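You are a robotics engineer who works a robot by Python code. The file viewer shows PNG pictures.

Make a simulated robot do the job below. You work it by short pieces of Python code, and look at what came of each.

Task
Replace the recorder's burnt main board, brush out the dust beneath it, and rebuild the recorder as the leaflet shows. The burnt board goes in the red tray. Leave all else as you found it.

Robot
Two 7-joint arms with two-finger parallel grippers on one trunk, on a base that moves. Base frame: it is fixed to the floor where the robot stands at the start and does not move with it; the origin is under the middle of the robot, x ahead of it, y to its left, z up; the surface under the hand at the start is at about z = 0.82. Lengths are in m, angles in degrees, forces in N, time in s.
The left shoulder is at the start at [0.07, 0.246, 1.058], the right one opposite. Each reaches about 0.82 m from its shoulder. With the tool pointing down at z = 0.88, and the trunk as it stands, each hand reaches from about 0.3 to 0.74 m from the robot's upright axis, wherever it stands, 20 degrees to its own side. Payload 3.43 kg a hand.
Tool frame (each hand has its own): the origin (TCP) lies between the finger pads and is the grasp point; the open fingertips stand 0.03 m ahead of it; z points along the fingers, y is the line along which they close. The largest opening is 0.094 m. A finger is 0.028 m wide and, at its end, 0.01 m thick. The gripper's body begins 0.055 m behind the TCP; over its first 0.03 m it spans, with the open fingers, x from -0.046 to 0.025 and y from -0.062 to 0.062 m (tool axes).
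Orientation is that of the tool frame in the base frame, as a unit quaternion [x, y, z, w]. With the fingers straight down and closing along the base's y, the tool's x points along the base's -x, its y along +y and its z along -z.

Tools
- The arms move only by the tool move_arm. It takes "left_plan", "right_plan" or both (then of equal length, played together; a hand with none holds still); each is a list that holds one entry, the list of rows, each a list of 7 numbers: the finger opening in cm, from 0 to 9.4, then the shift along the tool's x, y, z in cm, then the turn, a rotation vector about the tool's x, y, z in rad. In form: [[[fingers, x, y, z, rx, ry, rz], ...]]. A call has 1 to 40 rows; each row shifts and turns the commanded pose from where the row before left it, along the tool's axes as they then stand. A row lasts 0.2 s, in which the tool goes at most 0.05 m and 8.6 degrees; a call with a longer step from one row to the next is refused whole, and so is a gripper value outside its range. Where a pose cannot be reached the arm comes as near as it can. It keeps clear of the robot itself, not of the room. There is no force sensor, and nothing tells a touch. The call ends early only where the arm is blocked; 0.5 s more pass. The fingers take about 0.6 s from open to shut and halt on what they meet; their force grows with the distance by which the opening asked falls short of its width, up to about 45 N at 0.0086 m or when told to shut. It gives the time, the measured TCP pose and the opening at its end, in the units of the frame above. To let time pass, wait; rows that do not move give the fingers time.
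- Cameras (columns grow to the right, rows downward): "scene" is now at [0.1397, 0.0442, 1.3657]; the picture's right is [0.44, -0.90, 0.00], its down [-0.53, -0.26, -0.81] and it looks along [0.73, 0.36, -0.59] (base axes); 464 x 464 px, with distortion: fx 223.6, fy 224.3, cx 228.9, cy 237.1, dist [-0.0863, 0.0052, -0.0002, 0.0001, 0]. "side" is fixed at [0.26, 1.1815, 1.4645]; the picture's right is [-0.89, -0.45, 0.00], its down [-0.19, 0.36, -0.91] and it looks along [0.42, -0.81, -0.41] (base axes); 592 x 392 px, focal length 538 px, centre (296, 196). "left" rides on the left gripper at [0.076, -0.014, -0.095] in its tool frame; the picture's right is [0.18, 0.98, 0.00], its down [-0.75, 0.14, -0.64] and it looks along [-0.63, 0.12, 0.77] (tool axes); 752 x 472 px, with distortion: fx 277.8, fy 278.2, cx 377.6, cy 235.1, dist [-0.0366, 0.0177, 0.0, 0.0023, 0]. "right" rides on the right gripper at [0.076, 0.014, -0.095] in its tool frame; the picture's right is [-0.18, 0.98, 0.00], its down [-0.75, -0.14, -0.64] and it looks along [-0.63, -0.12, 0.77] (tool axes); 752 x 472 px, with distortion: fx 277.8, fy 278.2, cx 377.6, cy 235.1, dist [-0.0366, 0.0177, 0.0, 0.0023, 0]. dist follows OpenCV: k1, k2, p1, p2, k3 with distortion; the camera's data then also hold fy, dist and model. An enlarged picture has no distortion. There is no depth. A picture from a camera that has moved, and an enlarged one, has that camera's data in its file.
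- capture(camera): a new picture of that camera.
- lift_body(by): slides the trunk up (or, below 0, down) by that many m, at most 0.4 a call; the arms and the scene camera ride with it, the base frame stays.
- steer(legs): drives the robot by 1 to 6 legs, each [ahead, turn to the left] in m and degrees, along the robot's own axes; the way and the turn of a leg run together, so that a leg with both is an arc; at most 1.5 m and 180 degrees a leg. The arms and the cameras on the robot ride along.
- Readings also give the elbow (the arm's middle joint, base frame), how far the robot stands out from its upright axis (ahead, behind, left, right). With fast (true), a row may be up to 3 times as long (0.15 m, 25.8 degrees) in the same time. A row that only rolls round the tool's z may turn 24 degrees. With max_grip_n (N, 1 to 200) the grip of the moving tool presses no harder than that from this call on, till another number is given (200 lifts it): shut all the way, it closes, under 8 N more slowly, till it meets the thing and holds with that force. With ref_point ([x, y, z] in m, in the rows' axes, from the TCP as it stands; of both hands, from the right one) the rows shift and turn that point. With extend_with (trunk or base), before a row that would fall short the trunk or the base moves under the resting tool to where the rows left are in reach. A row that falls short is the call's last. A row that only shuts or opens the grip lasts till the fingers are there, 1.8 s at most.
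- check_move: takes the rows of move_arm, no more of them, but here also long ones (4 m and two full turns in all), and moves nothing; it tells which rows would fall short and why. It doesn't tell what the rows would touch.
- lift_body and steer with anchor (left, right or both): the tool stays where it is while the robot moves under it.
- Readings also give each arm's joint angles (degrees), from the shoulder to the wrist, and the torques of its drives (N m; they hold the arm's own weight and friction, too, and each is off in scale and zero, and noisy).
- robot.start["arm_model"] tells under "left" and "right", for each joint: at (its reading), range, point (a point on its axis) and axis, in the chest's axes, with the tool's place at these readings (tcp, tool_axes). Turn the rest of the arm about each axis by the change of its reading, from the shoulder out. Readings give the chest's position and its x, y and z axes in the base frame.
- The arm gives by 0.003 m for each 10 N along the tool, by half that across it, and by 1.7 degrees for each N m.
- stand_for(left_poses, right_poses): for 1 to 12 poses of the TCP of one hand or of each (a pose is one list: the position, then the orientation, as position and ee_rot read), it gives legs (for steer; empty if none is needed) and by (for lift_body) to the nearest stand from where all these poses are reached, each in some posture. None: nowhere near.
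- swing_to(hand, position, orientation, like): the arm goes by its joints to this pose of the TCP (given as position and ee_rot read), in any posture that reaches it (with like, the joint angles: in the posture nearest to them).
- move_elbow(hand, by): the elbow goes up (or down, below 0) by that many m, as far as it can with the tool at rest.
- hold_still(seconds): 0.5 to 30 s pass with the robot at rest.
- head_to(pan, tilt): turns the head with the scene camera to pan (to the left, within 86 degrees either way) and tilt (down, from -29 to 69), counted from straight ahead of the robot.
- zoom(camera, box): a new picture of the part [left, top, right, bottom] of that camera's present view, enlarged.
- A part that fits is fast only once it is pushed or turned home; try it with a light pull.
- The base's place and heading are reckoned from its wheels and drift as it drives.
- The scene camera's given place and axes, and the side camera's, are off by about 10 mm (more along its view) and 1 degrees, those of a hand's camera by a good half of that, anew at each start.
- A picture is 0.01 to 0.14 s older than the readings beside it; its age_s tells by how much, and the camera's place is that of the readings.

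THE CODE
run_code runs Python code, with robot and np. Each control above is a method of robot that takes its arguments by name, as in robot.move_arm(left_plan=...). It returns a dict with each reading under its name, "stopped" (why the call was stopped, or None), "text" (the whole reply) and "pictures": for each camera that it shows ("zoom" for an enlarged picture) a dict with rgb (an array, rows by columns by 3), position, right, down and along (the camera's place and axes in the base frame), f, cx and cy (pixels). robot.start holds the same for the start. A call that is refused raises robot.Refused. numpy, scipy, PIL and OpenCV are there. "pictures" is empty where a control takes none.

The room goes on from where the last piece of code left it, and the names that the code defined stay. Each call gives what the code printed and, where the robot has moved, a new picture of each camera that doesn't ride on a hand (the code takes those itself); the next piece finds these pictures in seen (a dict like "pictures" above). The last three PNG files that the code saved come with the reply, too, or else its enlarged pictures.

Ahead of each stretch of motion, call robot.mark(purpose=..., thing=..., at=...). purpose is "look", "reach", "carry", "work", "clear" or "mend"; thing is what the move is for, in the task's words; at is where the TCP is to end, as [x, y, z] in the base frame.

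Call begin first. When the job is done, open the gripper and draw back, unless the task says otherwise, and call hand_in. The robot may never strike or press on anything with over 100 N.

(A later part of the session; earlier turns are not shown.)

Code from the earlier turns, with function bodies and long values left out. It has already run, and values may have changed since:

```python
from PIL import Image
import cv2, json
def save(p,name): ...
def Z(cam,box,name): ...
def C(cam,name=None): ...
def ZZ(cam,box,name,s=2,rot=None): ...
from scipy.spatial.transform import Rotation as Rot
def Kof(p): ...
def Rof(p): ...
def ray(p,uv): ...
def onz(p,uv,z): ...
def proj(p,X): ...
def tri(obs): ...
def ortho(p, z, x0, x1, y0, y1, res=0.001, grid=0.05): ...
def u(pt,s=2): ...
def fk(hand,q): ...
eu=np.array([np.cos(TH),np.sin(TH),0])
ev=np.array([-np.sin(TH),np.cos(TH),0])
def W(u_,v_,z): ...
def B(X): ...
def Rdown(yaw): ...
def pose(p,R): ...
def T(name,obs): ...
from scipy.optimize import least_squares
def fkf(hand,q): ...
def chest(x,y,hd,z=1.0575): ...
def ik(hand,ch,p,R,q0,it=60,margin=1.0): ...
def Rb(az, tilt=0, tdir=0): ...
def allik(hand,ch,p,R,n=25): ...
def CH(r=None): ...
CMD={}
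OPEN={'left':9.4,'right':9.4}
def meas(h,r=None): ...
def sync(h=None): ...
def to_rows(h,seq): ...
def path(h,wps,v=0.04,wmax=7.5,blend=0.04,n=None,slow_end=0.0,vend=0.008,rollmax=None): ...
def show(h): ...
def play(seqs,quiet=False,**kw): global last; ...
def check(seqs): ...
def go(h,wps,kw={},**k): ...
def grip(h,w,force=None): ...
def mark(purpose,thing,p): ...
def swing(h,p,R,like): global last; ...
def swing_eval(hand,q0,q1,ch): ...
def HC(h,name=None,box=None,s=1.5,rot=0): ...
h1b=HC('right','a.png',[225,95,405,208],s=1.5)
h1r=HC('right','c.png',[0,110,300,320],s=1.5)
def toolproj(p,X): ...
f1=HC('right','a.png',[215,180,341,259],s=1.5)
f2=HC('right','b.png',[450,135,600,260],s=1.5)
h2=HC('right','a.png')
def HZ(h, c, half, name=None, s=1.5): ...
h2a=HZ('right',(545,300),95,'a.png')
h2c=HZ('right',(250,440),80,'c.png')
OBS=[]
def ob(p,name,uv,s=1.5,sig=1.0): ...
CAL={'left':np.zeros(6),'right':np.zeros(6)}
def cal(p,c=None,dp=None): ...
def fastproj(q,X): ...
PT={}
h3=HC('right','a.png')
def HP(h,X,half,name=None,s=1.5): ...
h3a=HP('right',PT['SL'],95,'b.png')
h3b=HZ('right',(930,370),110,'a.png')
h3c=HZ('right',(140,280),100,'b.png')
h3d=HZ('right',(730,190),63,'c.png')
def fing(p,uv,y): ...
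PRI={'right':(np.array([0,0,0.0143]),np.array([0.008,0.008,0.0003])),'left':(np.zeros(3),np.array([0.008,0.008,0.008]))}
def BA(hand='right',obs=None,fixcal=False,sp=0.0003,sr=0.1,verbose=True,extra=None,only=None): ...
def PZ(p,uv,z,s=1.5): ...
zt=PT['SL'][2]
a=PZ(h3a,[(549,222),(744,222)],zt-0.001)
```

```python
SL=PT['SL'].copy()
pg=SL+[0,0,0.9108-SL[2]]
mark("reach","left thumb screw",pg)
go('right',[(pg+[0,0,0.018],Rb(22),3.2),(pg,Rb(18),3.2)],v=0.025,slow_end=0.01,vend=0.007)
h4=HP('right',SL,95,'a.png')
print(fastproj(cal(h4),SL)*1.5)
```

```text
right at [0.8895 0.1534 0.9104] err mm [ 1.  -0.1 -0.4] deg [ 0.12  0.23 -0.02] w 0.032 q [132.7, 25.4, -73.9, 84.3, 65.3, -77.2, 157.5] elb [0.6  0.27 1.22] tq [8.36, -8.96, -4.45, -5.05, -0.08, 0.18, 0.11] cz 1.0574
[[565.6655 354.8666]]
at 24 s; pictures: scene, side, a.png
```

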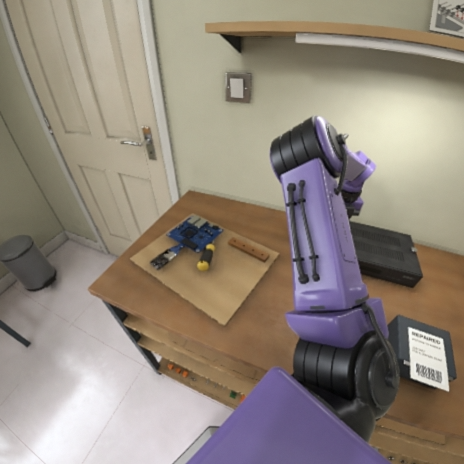

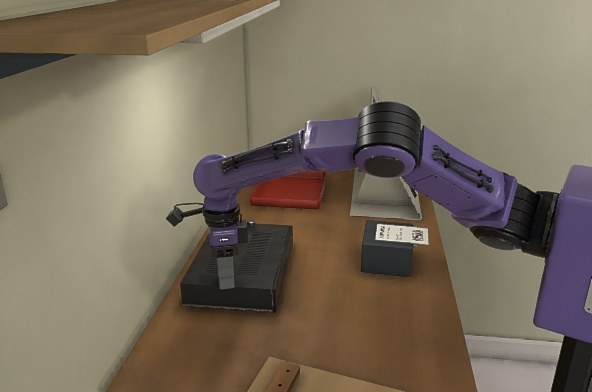

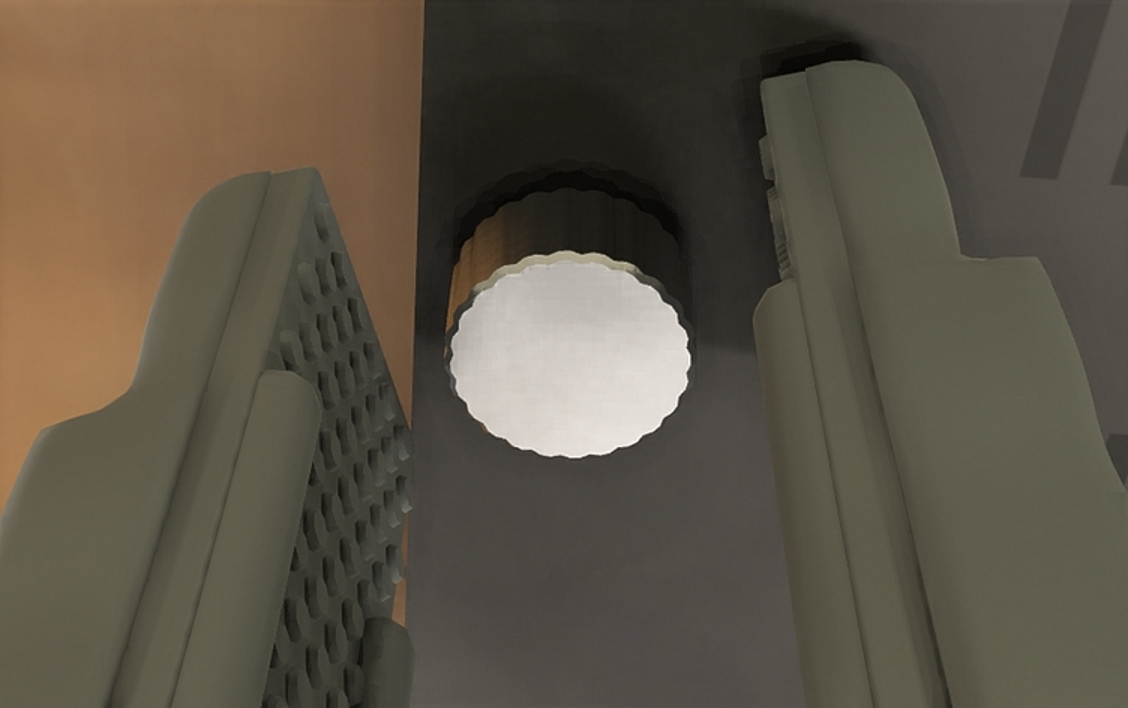

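```python
ob(h4,'SL',(571,360)); ob(h4,'vBL_f',(1021,176))
X=onz(cal(h4),u((571,360),1.5),SL[2]); t,R=meas('right')
tipc=t+R[:,2]*0.022
d=X-tipc; d[2]=0; print('offset mm',B(d)*1000)
def roll(h,deg,step=22.0,dz=0.0):
    p,R=CMD[h]; n=int(np.ceil(abs(deg)/step)); w=np.ones(n+2); w[0]=w[-1]=0.4
    if n<2: w=np.ones(max(1,n))
    c=np.cumsum(w)/w.sum()
    # deg>0: anticlockwise seen from behind the tool (tool z points away)
    return [(p+np.array([0,0,dz*k]),R@Rot.from_euler('z',-deg*k,degrees=True).as_matrix(),OPEN[h]) for k in c]
p,R=CMD['right']
mark("work","left thumb screw",p+d)
play({'right':[(p+d,R,3.2),(p+d,R,2.4),(p+d,R,0.0)]},max_grip_n=35)
h5=HP('right',SL,95,'a.png')
sq=roll('right',160); print(check({'right':sq}))
```

```text
offset mm [-1.2729 -0.3195  0.    ]
right at [0.8869 0.1533 0.9093] err mm [-0.4  0.1 -1.5] deg [ 0.12  0.34 -0.02] w 0.0171 q [132.9, 25.2, -74.0, 84.7, 65.2, -77.0, 157.2] elb [0.6  0.27 1.22] tq [9.16, -10.16, -5.12, -6.28, -0.07, 0.39, 0.13] cz 1.0574
every row is in reach
at 26 s; pictures: scene, side, a.png
```

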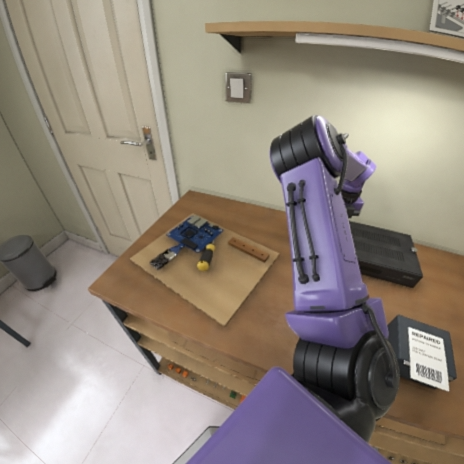

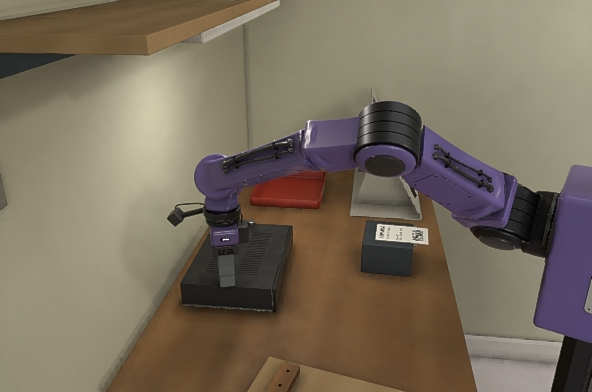

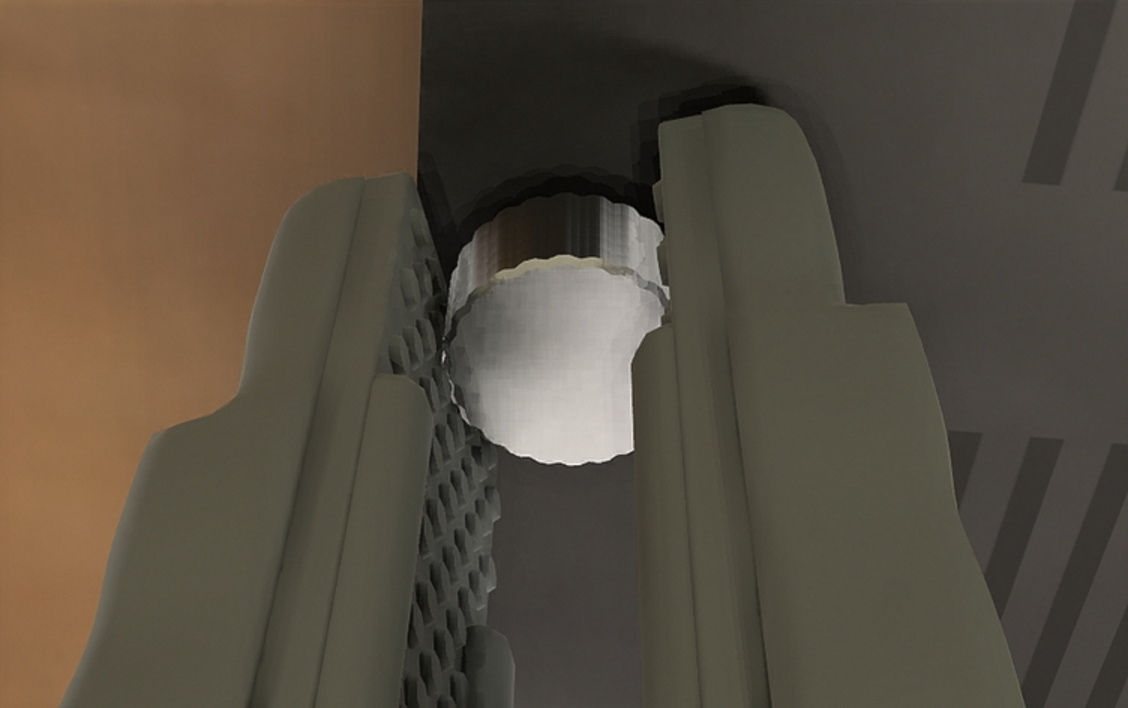

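```python
X=onz(cal(h5),u((570,365),1.5),SL[2]); t,R=meas('right'); e=R.T@(X-t); print('screw in tool mm',e*1000,B(X))
def turn(h,deg,e,axis_xy=None,step=8.4,dz=0.0,w=None):
    """turn about the vertical line through the tool point e; deg>0 anticlockwise from above"""
    p,R=CMD[h]; c0=p+R@e; c1=c0.copy()
    if axis_xy is not None: c1[:2]=axis_xy[:2]
    n=max(1,int(np.ceil(abs(deg)/step-0.9))); ww=np.ones(n+2); ww[0]=ww[-1]=0.45
    c=np.cumsum(ww)/ww.sum(); out=[]
    for k in c:
        R2=Rot.from_euler('z',deg*k,degrees=True).as_matrix()@R
        cc=c0+(c1-c0)*min(1,k*4)+np.array([0,0,dz*k])
        out.append((cc-R2@e,R2,OPEN[h] if w is None else w))
    return out
sq=turn('right',315,e,X,dz=0.0008); print(len(sq),check({'right':sq}))
play({'right':sq[:19]})
h6=HP('right',SL,95,'a.png'); h6f=HC('right','b.png')
```

```text
screw in tool mm [ 0.8283  0.4294 18.7546] [0.8877 0.1532 0.8905]
39 every row is in reach
right at [0.8873 0.1528 0.9104] err mm [-1.1  0.2 -0.8] deg [0.   0.   0.06] w 0.0171 q [153.4, 32.0, -64.9, 84.7, 32.5, -66.7, 17.2] elb [0.59 0.2  1.26] tq [7.77, -13.68, -1.25, -7.82, -0.3, 0.39, 0.18] cz 1.0576
at 30 s; pictures: scene, side, a.png, b.png
```

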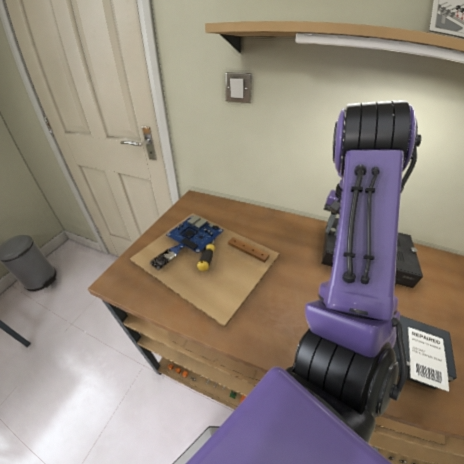

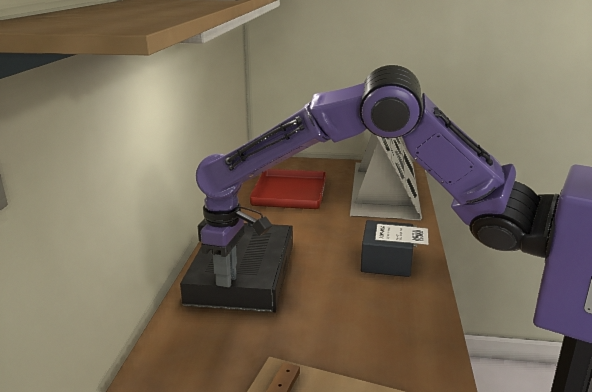

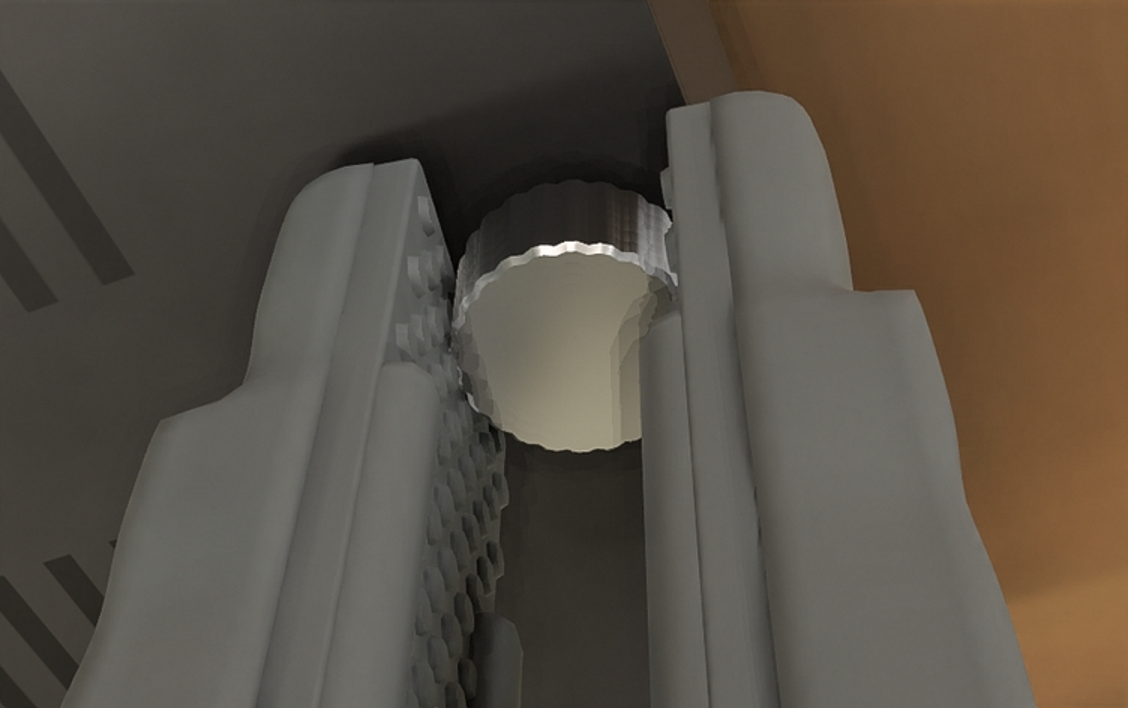

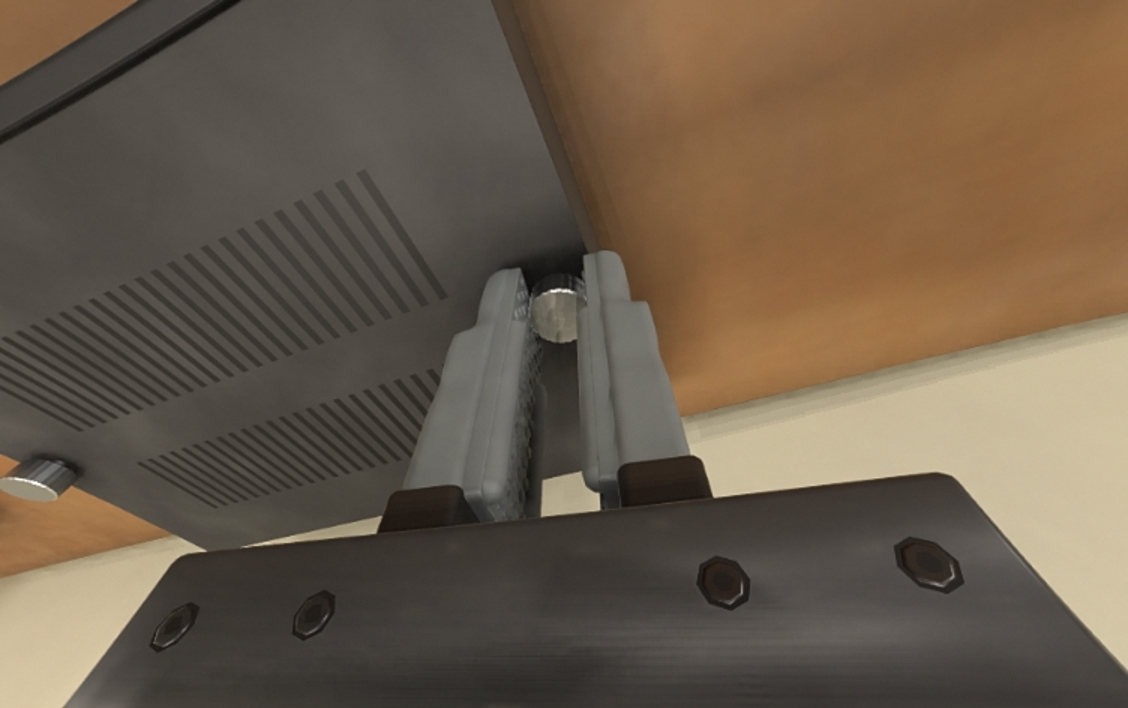

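```python
def snap(h,names,fn='c.png',half=63,pts=None,add=False,full=None):
    """zoom on known points; montage of 100 px patches at 3x with the prediction marked"""
    full=full or HC(h); tiles=[]; out={}
    for n in names:
        X=(pts or PT)[n]; c=fastproj(cal(full),X)[0]
        if not(0<c[0]<752 and 0<c[1]<472) or (X-full['position'])@full['along']<0.02: continue
        p=HZ(h,c*1.5,half); c=fastproj(cal(p),X)[0]
        if not(12<c[0]<740 and 12<c[1]<460): continue
        g=cv2.cvtColor(p['rgb'],cv2.COLOR_RGB2GRAY).astype(np.float32); g=cv2.GaussianBlur(g,(0,0),1.0)
        k=cv2.cornerSubPix(g,np.array([[c]],np.float32),(9,9),(-1,-1),(3,50,0.01))[0,0]
        k=cv2.cornerSubPix(g,np.array([[k]],np.float32),(6,6),(-1,-1),(3,50,0.01))[0,0]
        t=cv2.getRectSubPix(p['rgb'],(80,80),tuple(map(float,c))); t=cv2.normalize(t,None,0,255,cv2.NORM_MINMAX); t=cv2.resize(t,(240,240),interpolation=cv2.INTER_CUBIC)
        cv2.drawMarker(t,(120,120),(255,0,0),0,14); kk=(k-c)*3+119.5; cv2.circle(t,(int(round(kk[0])),int(round(kk[1]))),4,(0,255,0),1); cv2.putText(t,n,(3,14),0,0.5,(255,255,0),1)
        tiles.append(t); out[n]=(p,k,c)
    while len(tiles)%4: tiles.append(np.zeros((240,240,3),np.uint8))
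    if tiles and fn: Image.fromarray(np.vstack([np.hstack(tiles[i:i+4]) for i in range(0,len(tiles),4)])).save(fn)
    print({n:(o[1]-o[2]).round(1).tolist() for n,o in out.items()})
    return out
def accept(out,names):
    for n in names: OBS.append(dict(p=out[n][0],name=n,uv=np.array(out[n][1],float),sig=1.0))
PT['vBR_f']=onz(cal(h3b),u((646,386),1.5),0.8782); PT['vBR_b']=onz(cal(h3b),u((937,187),1.5),0.8782)
VENT=['vFL_f','vFL_b','vBL_f','vBL_b','vFR_f','vFR_b','vBR_f','vBR_b']
o6=snap('right',VENT,'a.png')
play({'right':sq[19:]})
h7=HP('right',SL,95,'b.png')
o7=snap('right',VENT+['blkBR','blkFR','cFL'],'c.png')
```

```text
{'vFL_f': [0.0, -0.0], 'vFL_b': [-4.2, 5.7], 'vBL_f': [1.1, 3.2], 'vBL_b': [-0.0, -0.0], 'vFR_b': [-0.0, 0.0], 'vBR_f': [0.3, -5.5], 'vBR_b': [0.0, -0.0]}
right at [0.887  0.1532 0.9107] err mm [-0.1 -0.8 -0.9] deg [-0.26 -0.01  0.05] w 0.0171 q [157.3, 33.4, -63.4, 84.9, 25.9, -65.9, -140.7] elb [0.6  0.18 1.26] tq [8.04, -15.66, -0.29, -9.15, -0.21, 0.49, 0.09] cz 1.0574
{'vFL_f': [0.0, 0.0], 'vFL_b': [0.0, 0.0], 'vBL_f': [4.5, 1.8], 'vBL_b': [2.4, 3.9], 'blkBR': [4.3, -6.1], 'blkFR': [-7.7, 4.1], 'cFL': [0.0, 0.0]}
at 35 s; pictures: scene, side, a.png, b.png, c.png
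```

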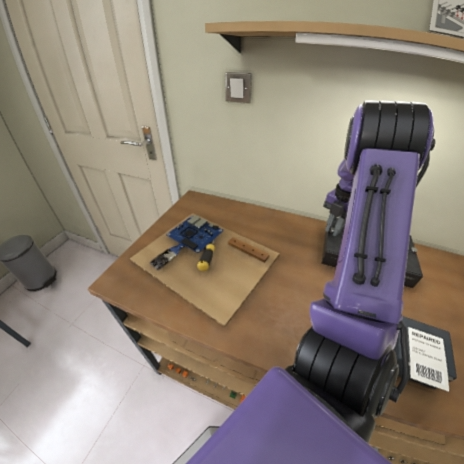

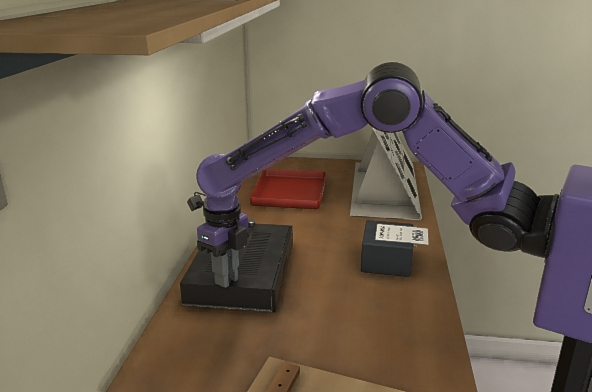

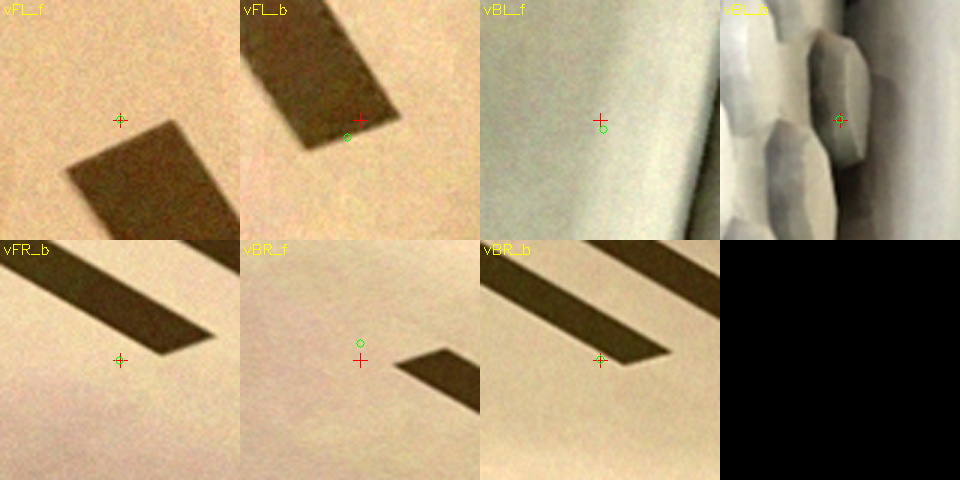

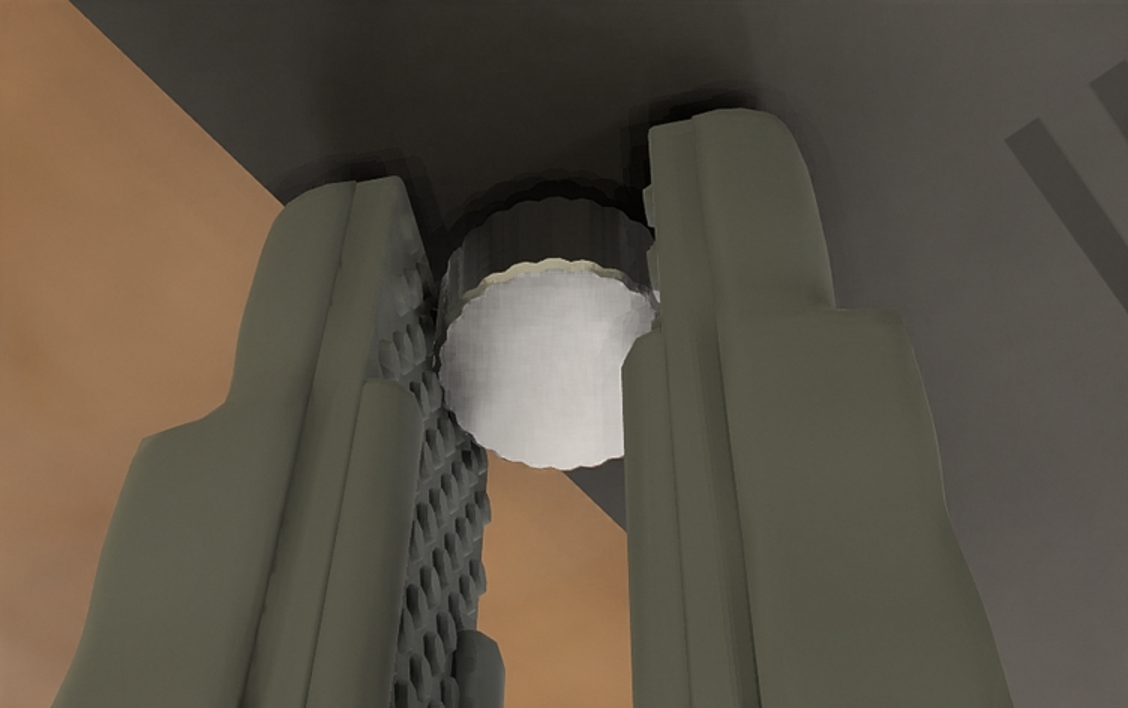

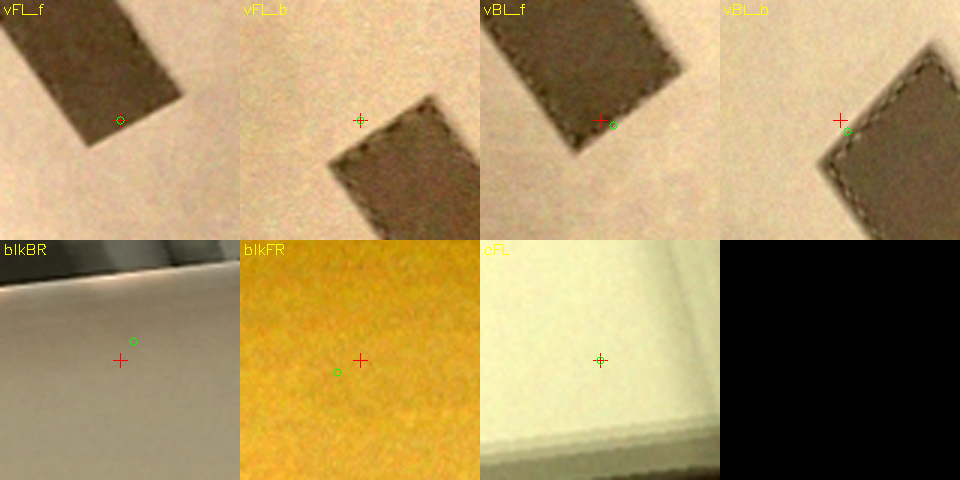

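```python
def pick(out,d):
    for n,xy in d.items():
        p,k,c=out[n]; OBS.append(dict(p=p,name=n,uv=c+(np.array(xy)%240-119.5)/3,sig=1.0))
pick(o6,{'vFL_f':(174,119),'vFL_b':(401,117),'vFR_b':(163,355),'vBR_f':(394,365),'vBR_b':(625,365)})
pick(o7,{'vFL_f':(88,146),'vFL_b':(328,163),'vBL_f':(575,154),'vBL_b':(817,163)})
D=BA(sp=0.0005,sr=0.15)
for k,d in D.items(): print((B(d[:3])*1000).round(2),np.degrees(B(d[3:])).round(2))
key=lambda p: tuple(np.round(np.r_[p['position'],p['along']],4))
for p,uv in ((h4,(571,360)),(h6,(577,351)),(h7,(560,369))):
    q=cal(p,dp=D[key(p)]); d=ray(q,u(uv,1.5))[0]; o=q['position']; s=(PT['SL'][:2]-o[:2])@d[:2]/(d[:2]@d[:2]); print(B(o+s*d))
```

```text
cal mm [-7.91  1.12 14.3 ] +- [0.56 0.39 0.3 ] deg [ 0.67 -0.46  0.73] +- [0.14 0.13 0.15]
  SL [0.8885 0.154  0.8906] [0.3 0.3 0.8]
  vFL_f [0.8347 0.1193 0.8781] [0.3 0.4 0.9]
  vFL_b [0.8769 0.12   0.8781] [0.3 0.4 0.8]
  vBL_f [0.9009 0.1204 0.8781] [0.4 0.3 0.9]
  vBL_b [0.9431 0.1211 0.8782] [0.5 0.4 0.9]
  cFL [0.7967 0.1649 0.8774] [0.4 0.4 0.8]
  cFLb [0.7968 0.1651 0.8309] [0.5 0.4 0.9]
  vFR_f [ 0.8381 -0.0629  0.8781] [0.9 1.8 1.4]
  vFR_b [ 0.8802 -0.0616  0.8786] [1.  1.6 1.3]
  H1 [0.7386 0.3453 0.8428] [0.6 0.5 0.8]
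  H2 [0.7466 0.3793 0.8429] [0.7 0.6 0.8]
  SR [ 0.8924 -0.0988  0.8893] [1.3 2.5 1.6]
  vBR_f [ 0.9041 -0.0615  0.8785] [1.1 1.5 1.3]
  vBR_b [ 0.9462 -0.0609  0.8785] [1.4 1.5 1.3]
  blkBR [0.7493 0.3255 0.8426] [0.6 0.5 0.7]
  blkFR [0.7204 0.3321 0.8426] [0.6 0.6 0.8]
  matBR [0.7785 0.2985 0.8281] [0.8 0.5 1. ]
rms 0.34 worst [('vBL_f', 1, array([-1.9, -0.8])), ('vBL_b', 1, array([1.3, 0.2])), ('vFL_b', 1, array([0.4, 0.7]))]
pose corr max mm/deg 0.5 0.08
[ 0.35  0.27 -0.16] [ 0.01 -0.05  0.03]
[-0.06 -0.04  0.22] [-0.05 -0.03 -0.08]
[-0.24  0.03 -0.12] [ 0.01 -0.04 -0.  ]
[0.12 0.49 0.01] [-0.01 -0.   -0.02]
[ 0.   -0.26  0.17] [-0.02  0.04 -0.01]
[-0.17 -0.47 -0.13] [-0.02  0.02  0.06]
[0.8885 0.154  0.8906]
[0.8884 0.1539 0.8902]
[0.8885 0.154  0.8911]
at 35 s; pictures: none, as the robot has not moved
```

```python
def azof(R): return (np.degrees(np.arctan2(R[:,0]@ev,R[:,0]@eu)))%360
def rewind(h,pos,az0,az1,wopen=3.0):
    """open, roll from az0 to az1 (unwrapped bench azimuths) over pos"""
    p,R=CMD[h]; s=np.sign(az1-az0); out=[(p,R,wopen),(pos,Rb(az0+s*8),wopen)]
    n=int(np.ceil((abs(az1-az0)-16)/23.0))
    for k in range(1,n+1): out.append((pos,Rb(az0+s*8+s*(abs(az1-az0)-16)*k/n),wopen))
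    out.append((pos,Rb(az1),wopen)); return out
def spin(h,az0,az1,pos=None,step=20.0):
    p,R=CMD[h]; s=np.sign(az1-az0); pos=p if pos is None else pos; w=OPEN[h]
    n=int(np.ceil((abs(az1-az0)-16)/step)); out=[((p+pos)/2,Rb(az0+s*8),w)]
    for k in range(1,n+1): out.append(((p+pos)/2,Rb(az0+s*8+s*(abs(az1-az0)-16)*k/n),w))
    out.append((pos,Rb(az1),w)); return out
SL=PT['SL'].copy(); pos=np.array([SL[0],SL[1],0.9122])
sq=rewind('right',pos,333,26); print(check({'right':sq}))
play({'right':sq})
h8=HP('right',SL,95,'a.png')
```

```text
every row is in reach
right at [0.8899 0.1545 0.9122] err mm [1.4 0.5 0. ] deg [0.1  0.23 0.11] w 0.0303 q [123.8, 23.4, -78.6, 84.0, 79.0, -84.5, 147.1] elb [0.6  0.3  1.19] tq [9.26, -7.44, -5.86, -4.38, -0.22, 0.24, 0.21] cz 1.058
at 39 s; pictures: scene, side, a.png
```

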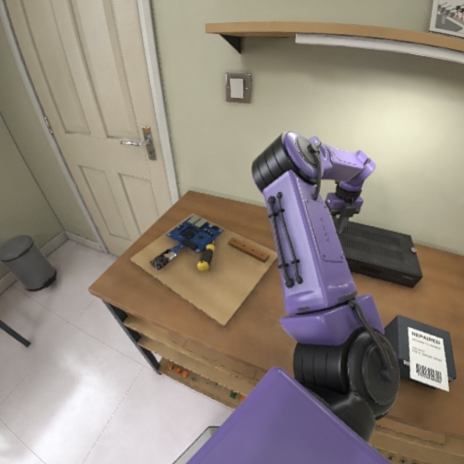

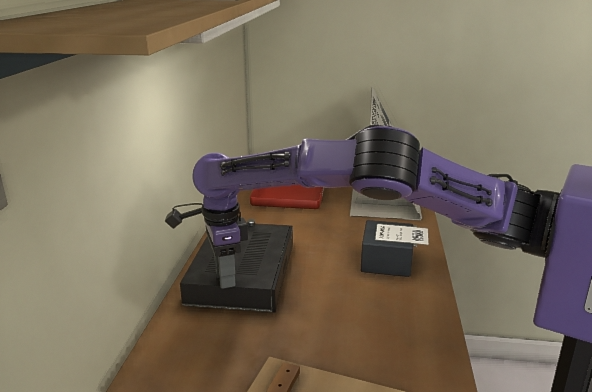

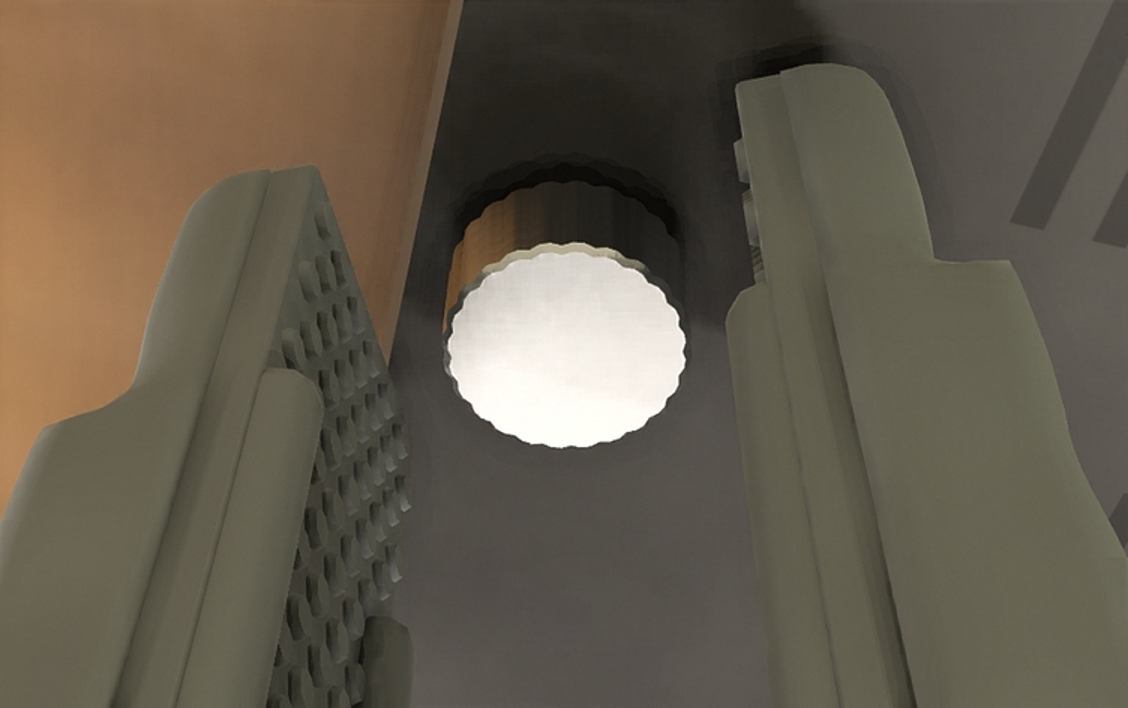

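```python
def height_on_axis(p,uv,xy,ref=None):
    q=cal(p)
    if ref:
        X=onz(q,u(ref[1],1.5),PT[ref[0]][2]); q['position']=q['position']+(PT[ref[0]]-X)
    d=ray(q,u(uv,1.5))[0]; o=q['position']; s=(xy[:2]-o[:2])@d[:2]/(d[:2]@d[:2]); return B(o+s*d)
print(height_on_axis(h4,(571,360),SL,('vBL_f',(1021,176))),height_on_axis(h8,(568,349),SL,('vBL_f',(1010,222))))
p,R=CMD['right']
play({'right':[(p,Rb(18),2.4),(p,Rb(18),0.0)]})
t,R=meas('right'); e=R.T@(SL-t); print(e*1000); e[1]=0.0003
sq=turn('right',330,e,SL,dz=0.0008,step=8.55); print(len(sq),check({'right':sq}))
play({'right':sq})
h9=HP('right',SL,95,'a.png')
```

```text
[0.8885 0.1539 0.8906] [0.8885 0.1541 0.891 ]
right at [0.8897 0.1541 0.912 ] err mm [ 1.2  0.1 -0.2] deg [ 0.12  0.11 -0.02] w 0.0174 q [123.8, 23.4, -78.6, 84.1, 79.0, -84.3, 155.1] elb [0.6  0.3  1.19] tq [9.59, -7.08, -6.62, -5.41, -0.14, 0.29, 0.18] cz 1.058
[-1.1705 -0.2398 21.4385]
40 every row is in reach
right at [0.889  0.1534 0.9127] err mm [-0.7 -0.7 -0.3] deg [-0.3   0.21  0.19] w 0.0177 q [158.6, 34.6, -62.6, 83.6, 23.4, -67.0, -153.6] elb [0.59 0.17 1.26] tq [7.73, -14.13, 2.51, -8.97, 0.37, 1.3, 0.11] cz 1.0576
at 48 s; pictures: scene, side, a.png
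```

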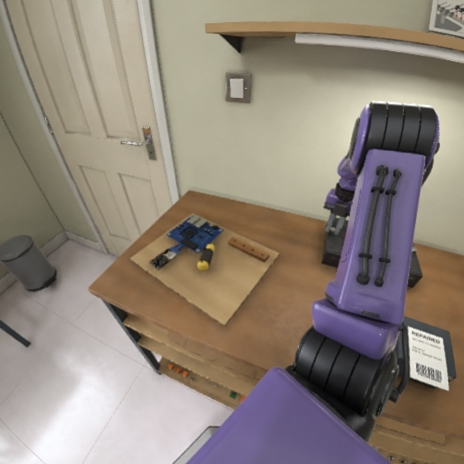

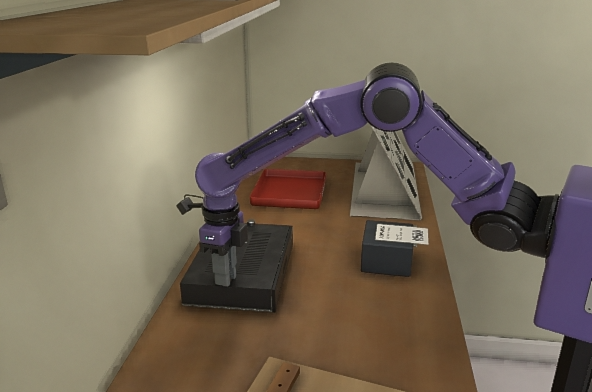

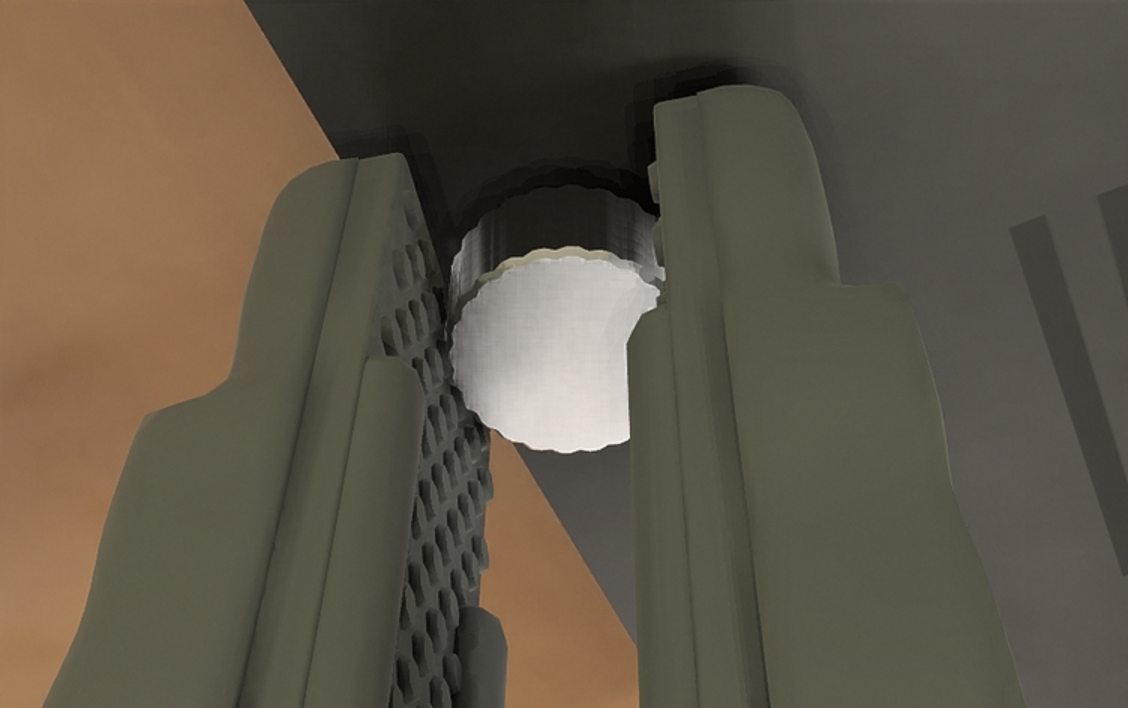

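```python
print(height_on_axis(h9,(570,354),SL,('vBL_b',(1009,228))))
p,R=CMD['right']
play({'right':[(p+[-0.0004,0,0.001],R,0),(p+[-0.0004,0,0.0022],R,0)]})
h10=HP('right',SL,95,'a.png')
```

```text
[0.8994 0.179  0.8048]
right at [0.889  0.1534 0.9127] err mm [-0.3 -0.8 -2.5] deg [-0.19  0.17  0.3 ] w 0.0177 q [158.8, 34.5, -62.7, 83.8, 23.3, -66.9, -153.7] elb [0.59 0.17 1.26] tq [8.14, -16.23, 1.9, -8.83, 0.32, 1.07, 0.17] cz 1.0571
at 49 s; pictures: scene, side, a.png
```

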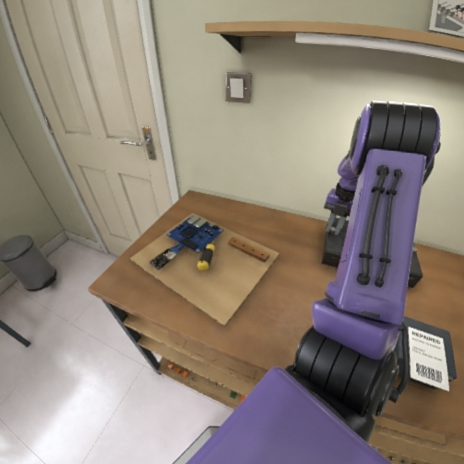

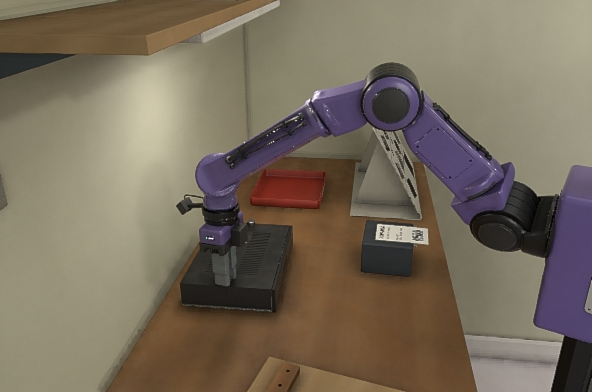

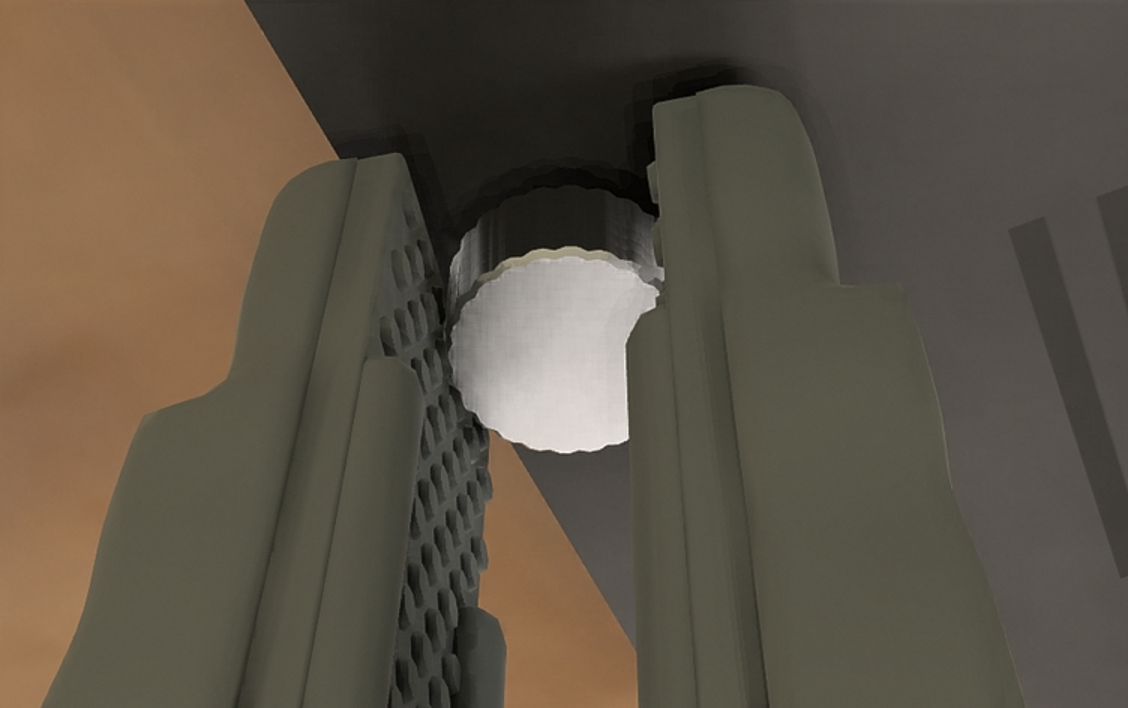

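```python
print(height_on_axis(h9,(570,354),SL,('vFL_b',(1009,228))))
def stroke_out(h,S,zg,az_now,az0=18,deg=330,pull=0.0022):
    pos=np.array([S[0],S[1],zg])-0.0008*eu
    sq=rewind(h,pos,az_now,az0); sq[-1]=(pos,Rb(az0),2.5); sq.append((pos,Rb(az0),0.0))
    r=play({h:sq})
    if r['stopped']: return
    t,R=meas(h); e=R.T@(S-t); print('ecc',(e*1000).round(1)); e[1]=0.0002; e[0]*=0.7; z0=t[2]
    play({h:turn(h,deg,e,S,dz=pull,step=8.55)})
    print('rise mm',(meas(h)[0][2]-z0)*1000)
stroke_out('right',SL,0.9130,348)
h11=HP('right',SL,95,'a.png')
```

```text
[0.8884 0.1538 0.8916]
right at [0.8899 0.1522 0.9134] err mm [ 2.2 -1.8  0.4] deg [-0.11  0.12 -0.23] w 0.0177 q [123.6, 23.2, -78.7, 84.0, 79.2, -84.6, 155.4] elb [0.6 0.3 1.2] tq [9.32, -8.42, -3.12, -3.96, 0.12, -0.13, 0.23] cz 1.0573
ecc [-0.7 -2.1 22.8]
right at [0.8903 0.1534 0.9121] err mm [ 1.3 -0.7 -3.1] deg [-0.3   0.21 -0.15] w 0.0177 q [157.9, 33.9, -63.1, 83.9, 24.9, -66.9, -154.1] elb [0.59 0.17 1.26] tq [8.5, -16.06, 1.4, -8.3, 0.16, 0.74, 0.06] cz 1.0574
rise mm -1.2999999999999678
at 62 s; pictures: scene, side, a.png
```

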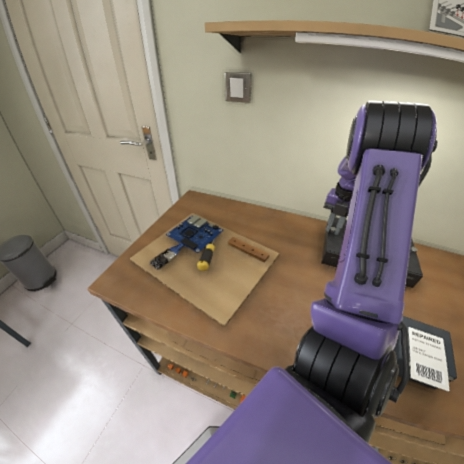

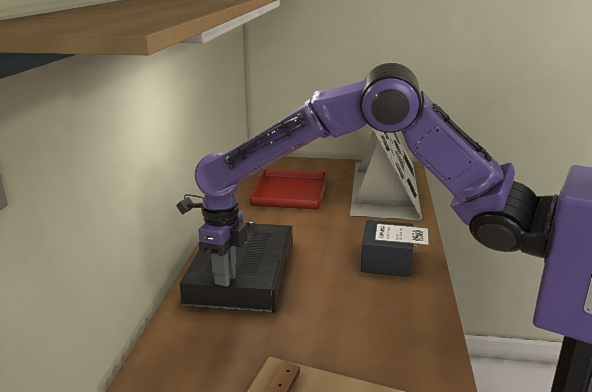

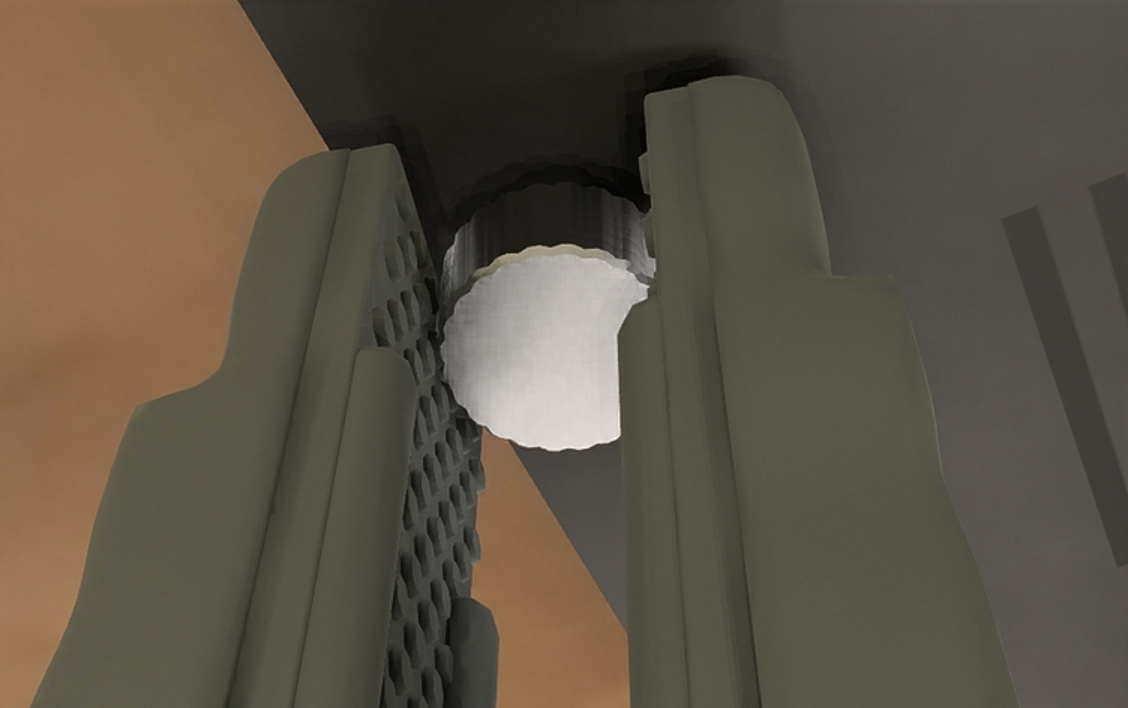

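```python
print(height_on_axis(h11,(562,352),SL,('vFL_b',(1001,218))))
def stroke_out(h,S,zg,az_now,az0=18,deg=330,pull=0.0022):
    pos=np.array([S[0],S[1],zg])-0.0008*eu
    sq=rewind(h,pos,az_now,az0); sq[-1]=(pos,Rb(az0),2.5); sq.append((pos,Rb(az0),0.0))
    r=play({h:sq})
    if r['stopped']: return
    e=Rb(az0).T@(S-pos); e[:2]=0
    play({h:turn(h,deg,e,S,dz=pull,step=8.55)})
stroke_out('right',SL,0.9135,348)
h12=HP('right',SL,95,'a.png')
```

```text
[0.8885 0.154  0.8925]
right at [0.8893 0.154  0.9126] err mm [ 1.6  0.  -0.9] deg [ 0.    0.   -0.23] w 0.0177 q [123.0, 23.0, -79.1, 84.1, 80.2, -85.2, 155.3] elb [0.6  0.3  1.19] tq [10.01, -8.3, -5.33, -4.92, 0.17, 0.07, 0.19] cz 1.0573
right at [0.8912 0.1541 0.9141] err mm [ 2.7  0.1 -1.6] deg [-0.19  0.17 -0.28] w 0.0176 q [157.9, 33.8, -63.2, 83.8, 25.3, -67.2, -154.2] elb [0.59 0.18 1.26] tq [8.32, -16.75, 0.55, -9.5, -0.01, 0.06, 0.17] cz 1.0585
at 76 s; pictures: scene, side, a.png
```

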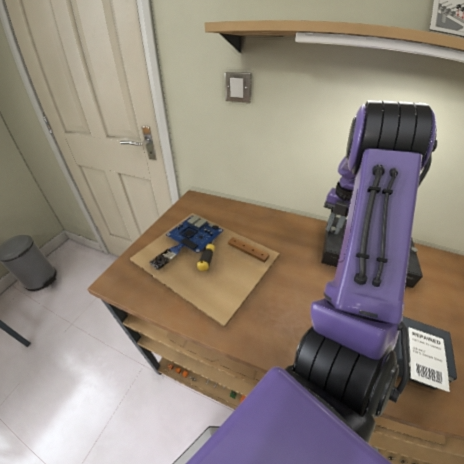

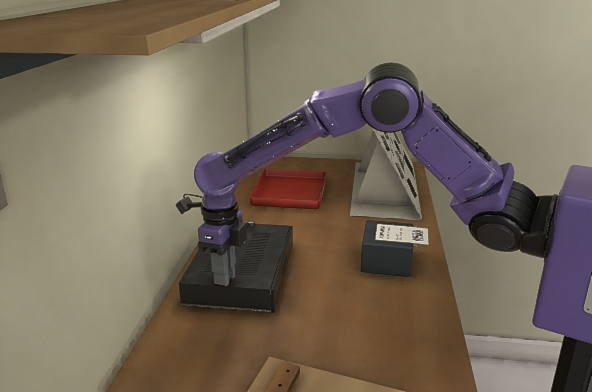

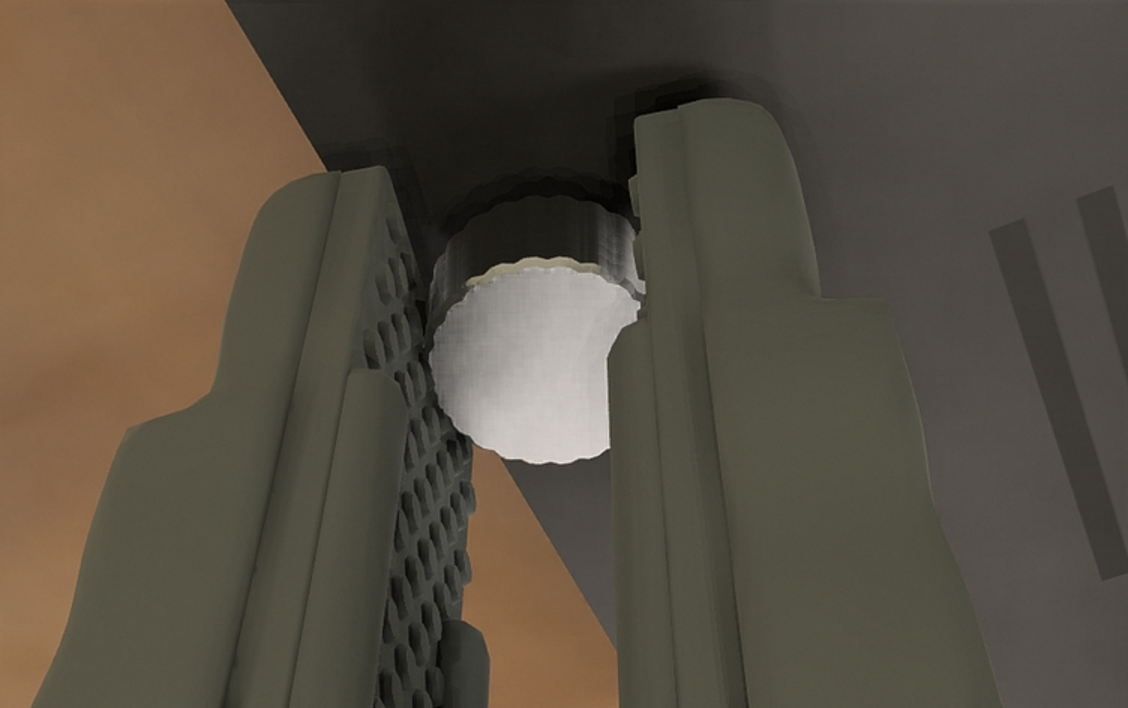

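```python
print(height_on_axis(h12,(551,365),SL,('vFL_b',(989,232))))
zb2=ZZ('side',[170,215,300,320],'a.png',s=2)
o=snap('right',VENT,'b.png')
```

```text
[0.8885 0.1541 0.8927]
{'vFL_f': [-0.0, 0.0], 'vFL_b': [0.0, 0.0], 'vBL_f': [-0.0, -0.0], 'vBL_b': [0.0, 0.0]}
at 76 s; pictures: a.png, b.png
```

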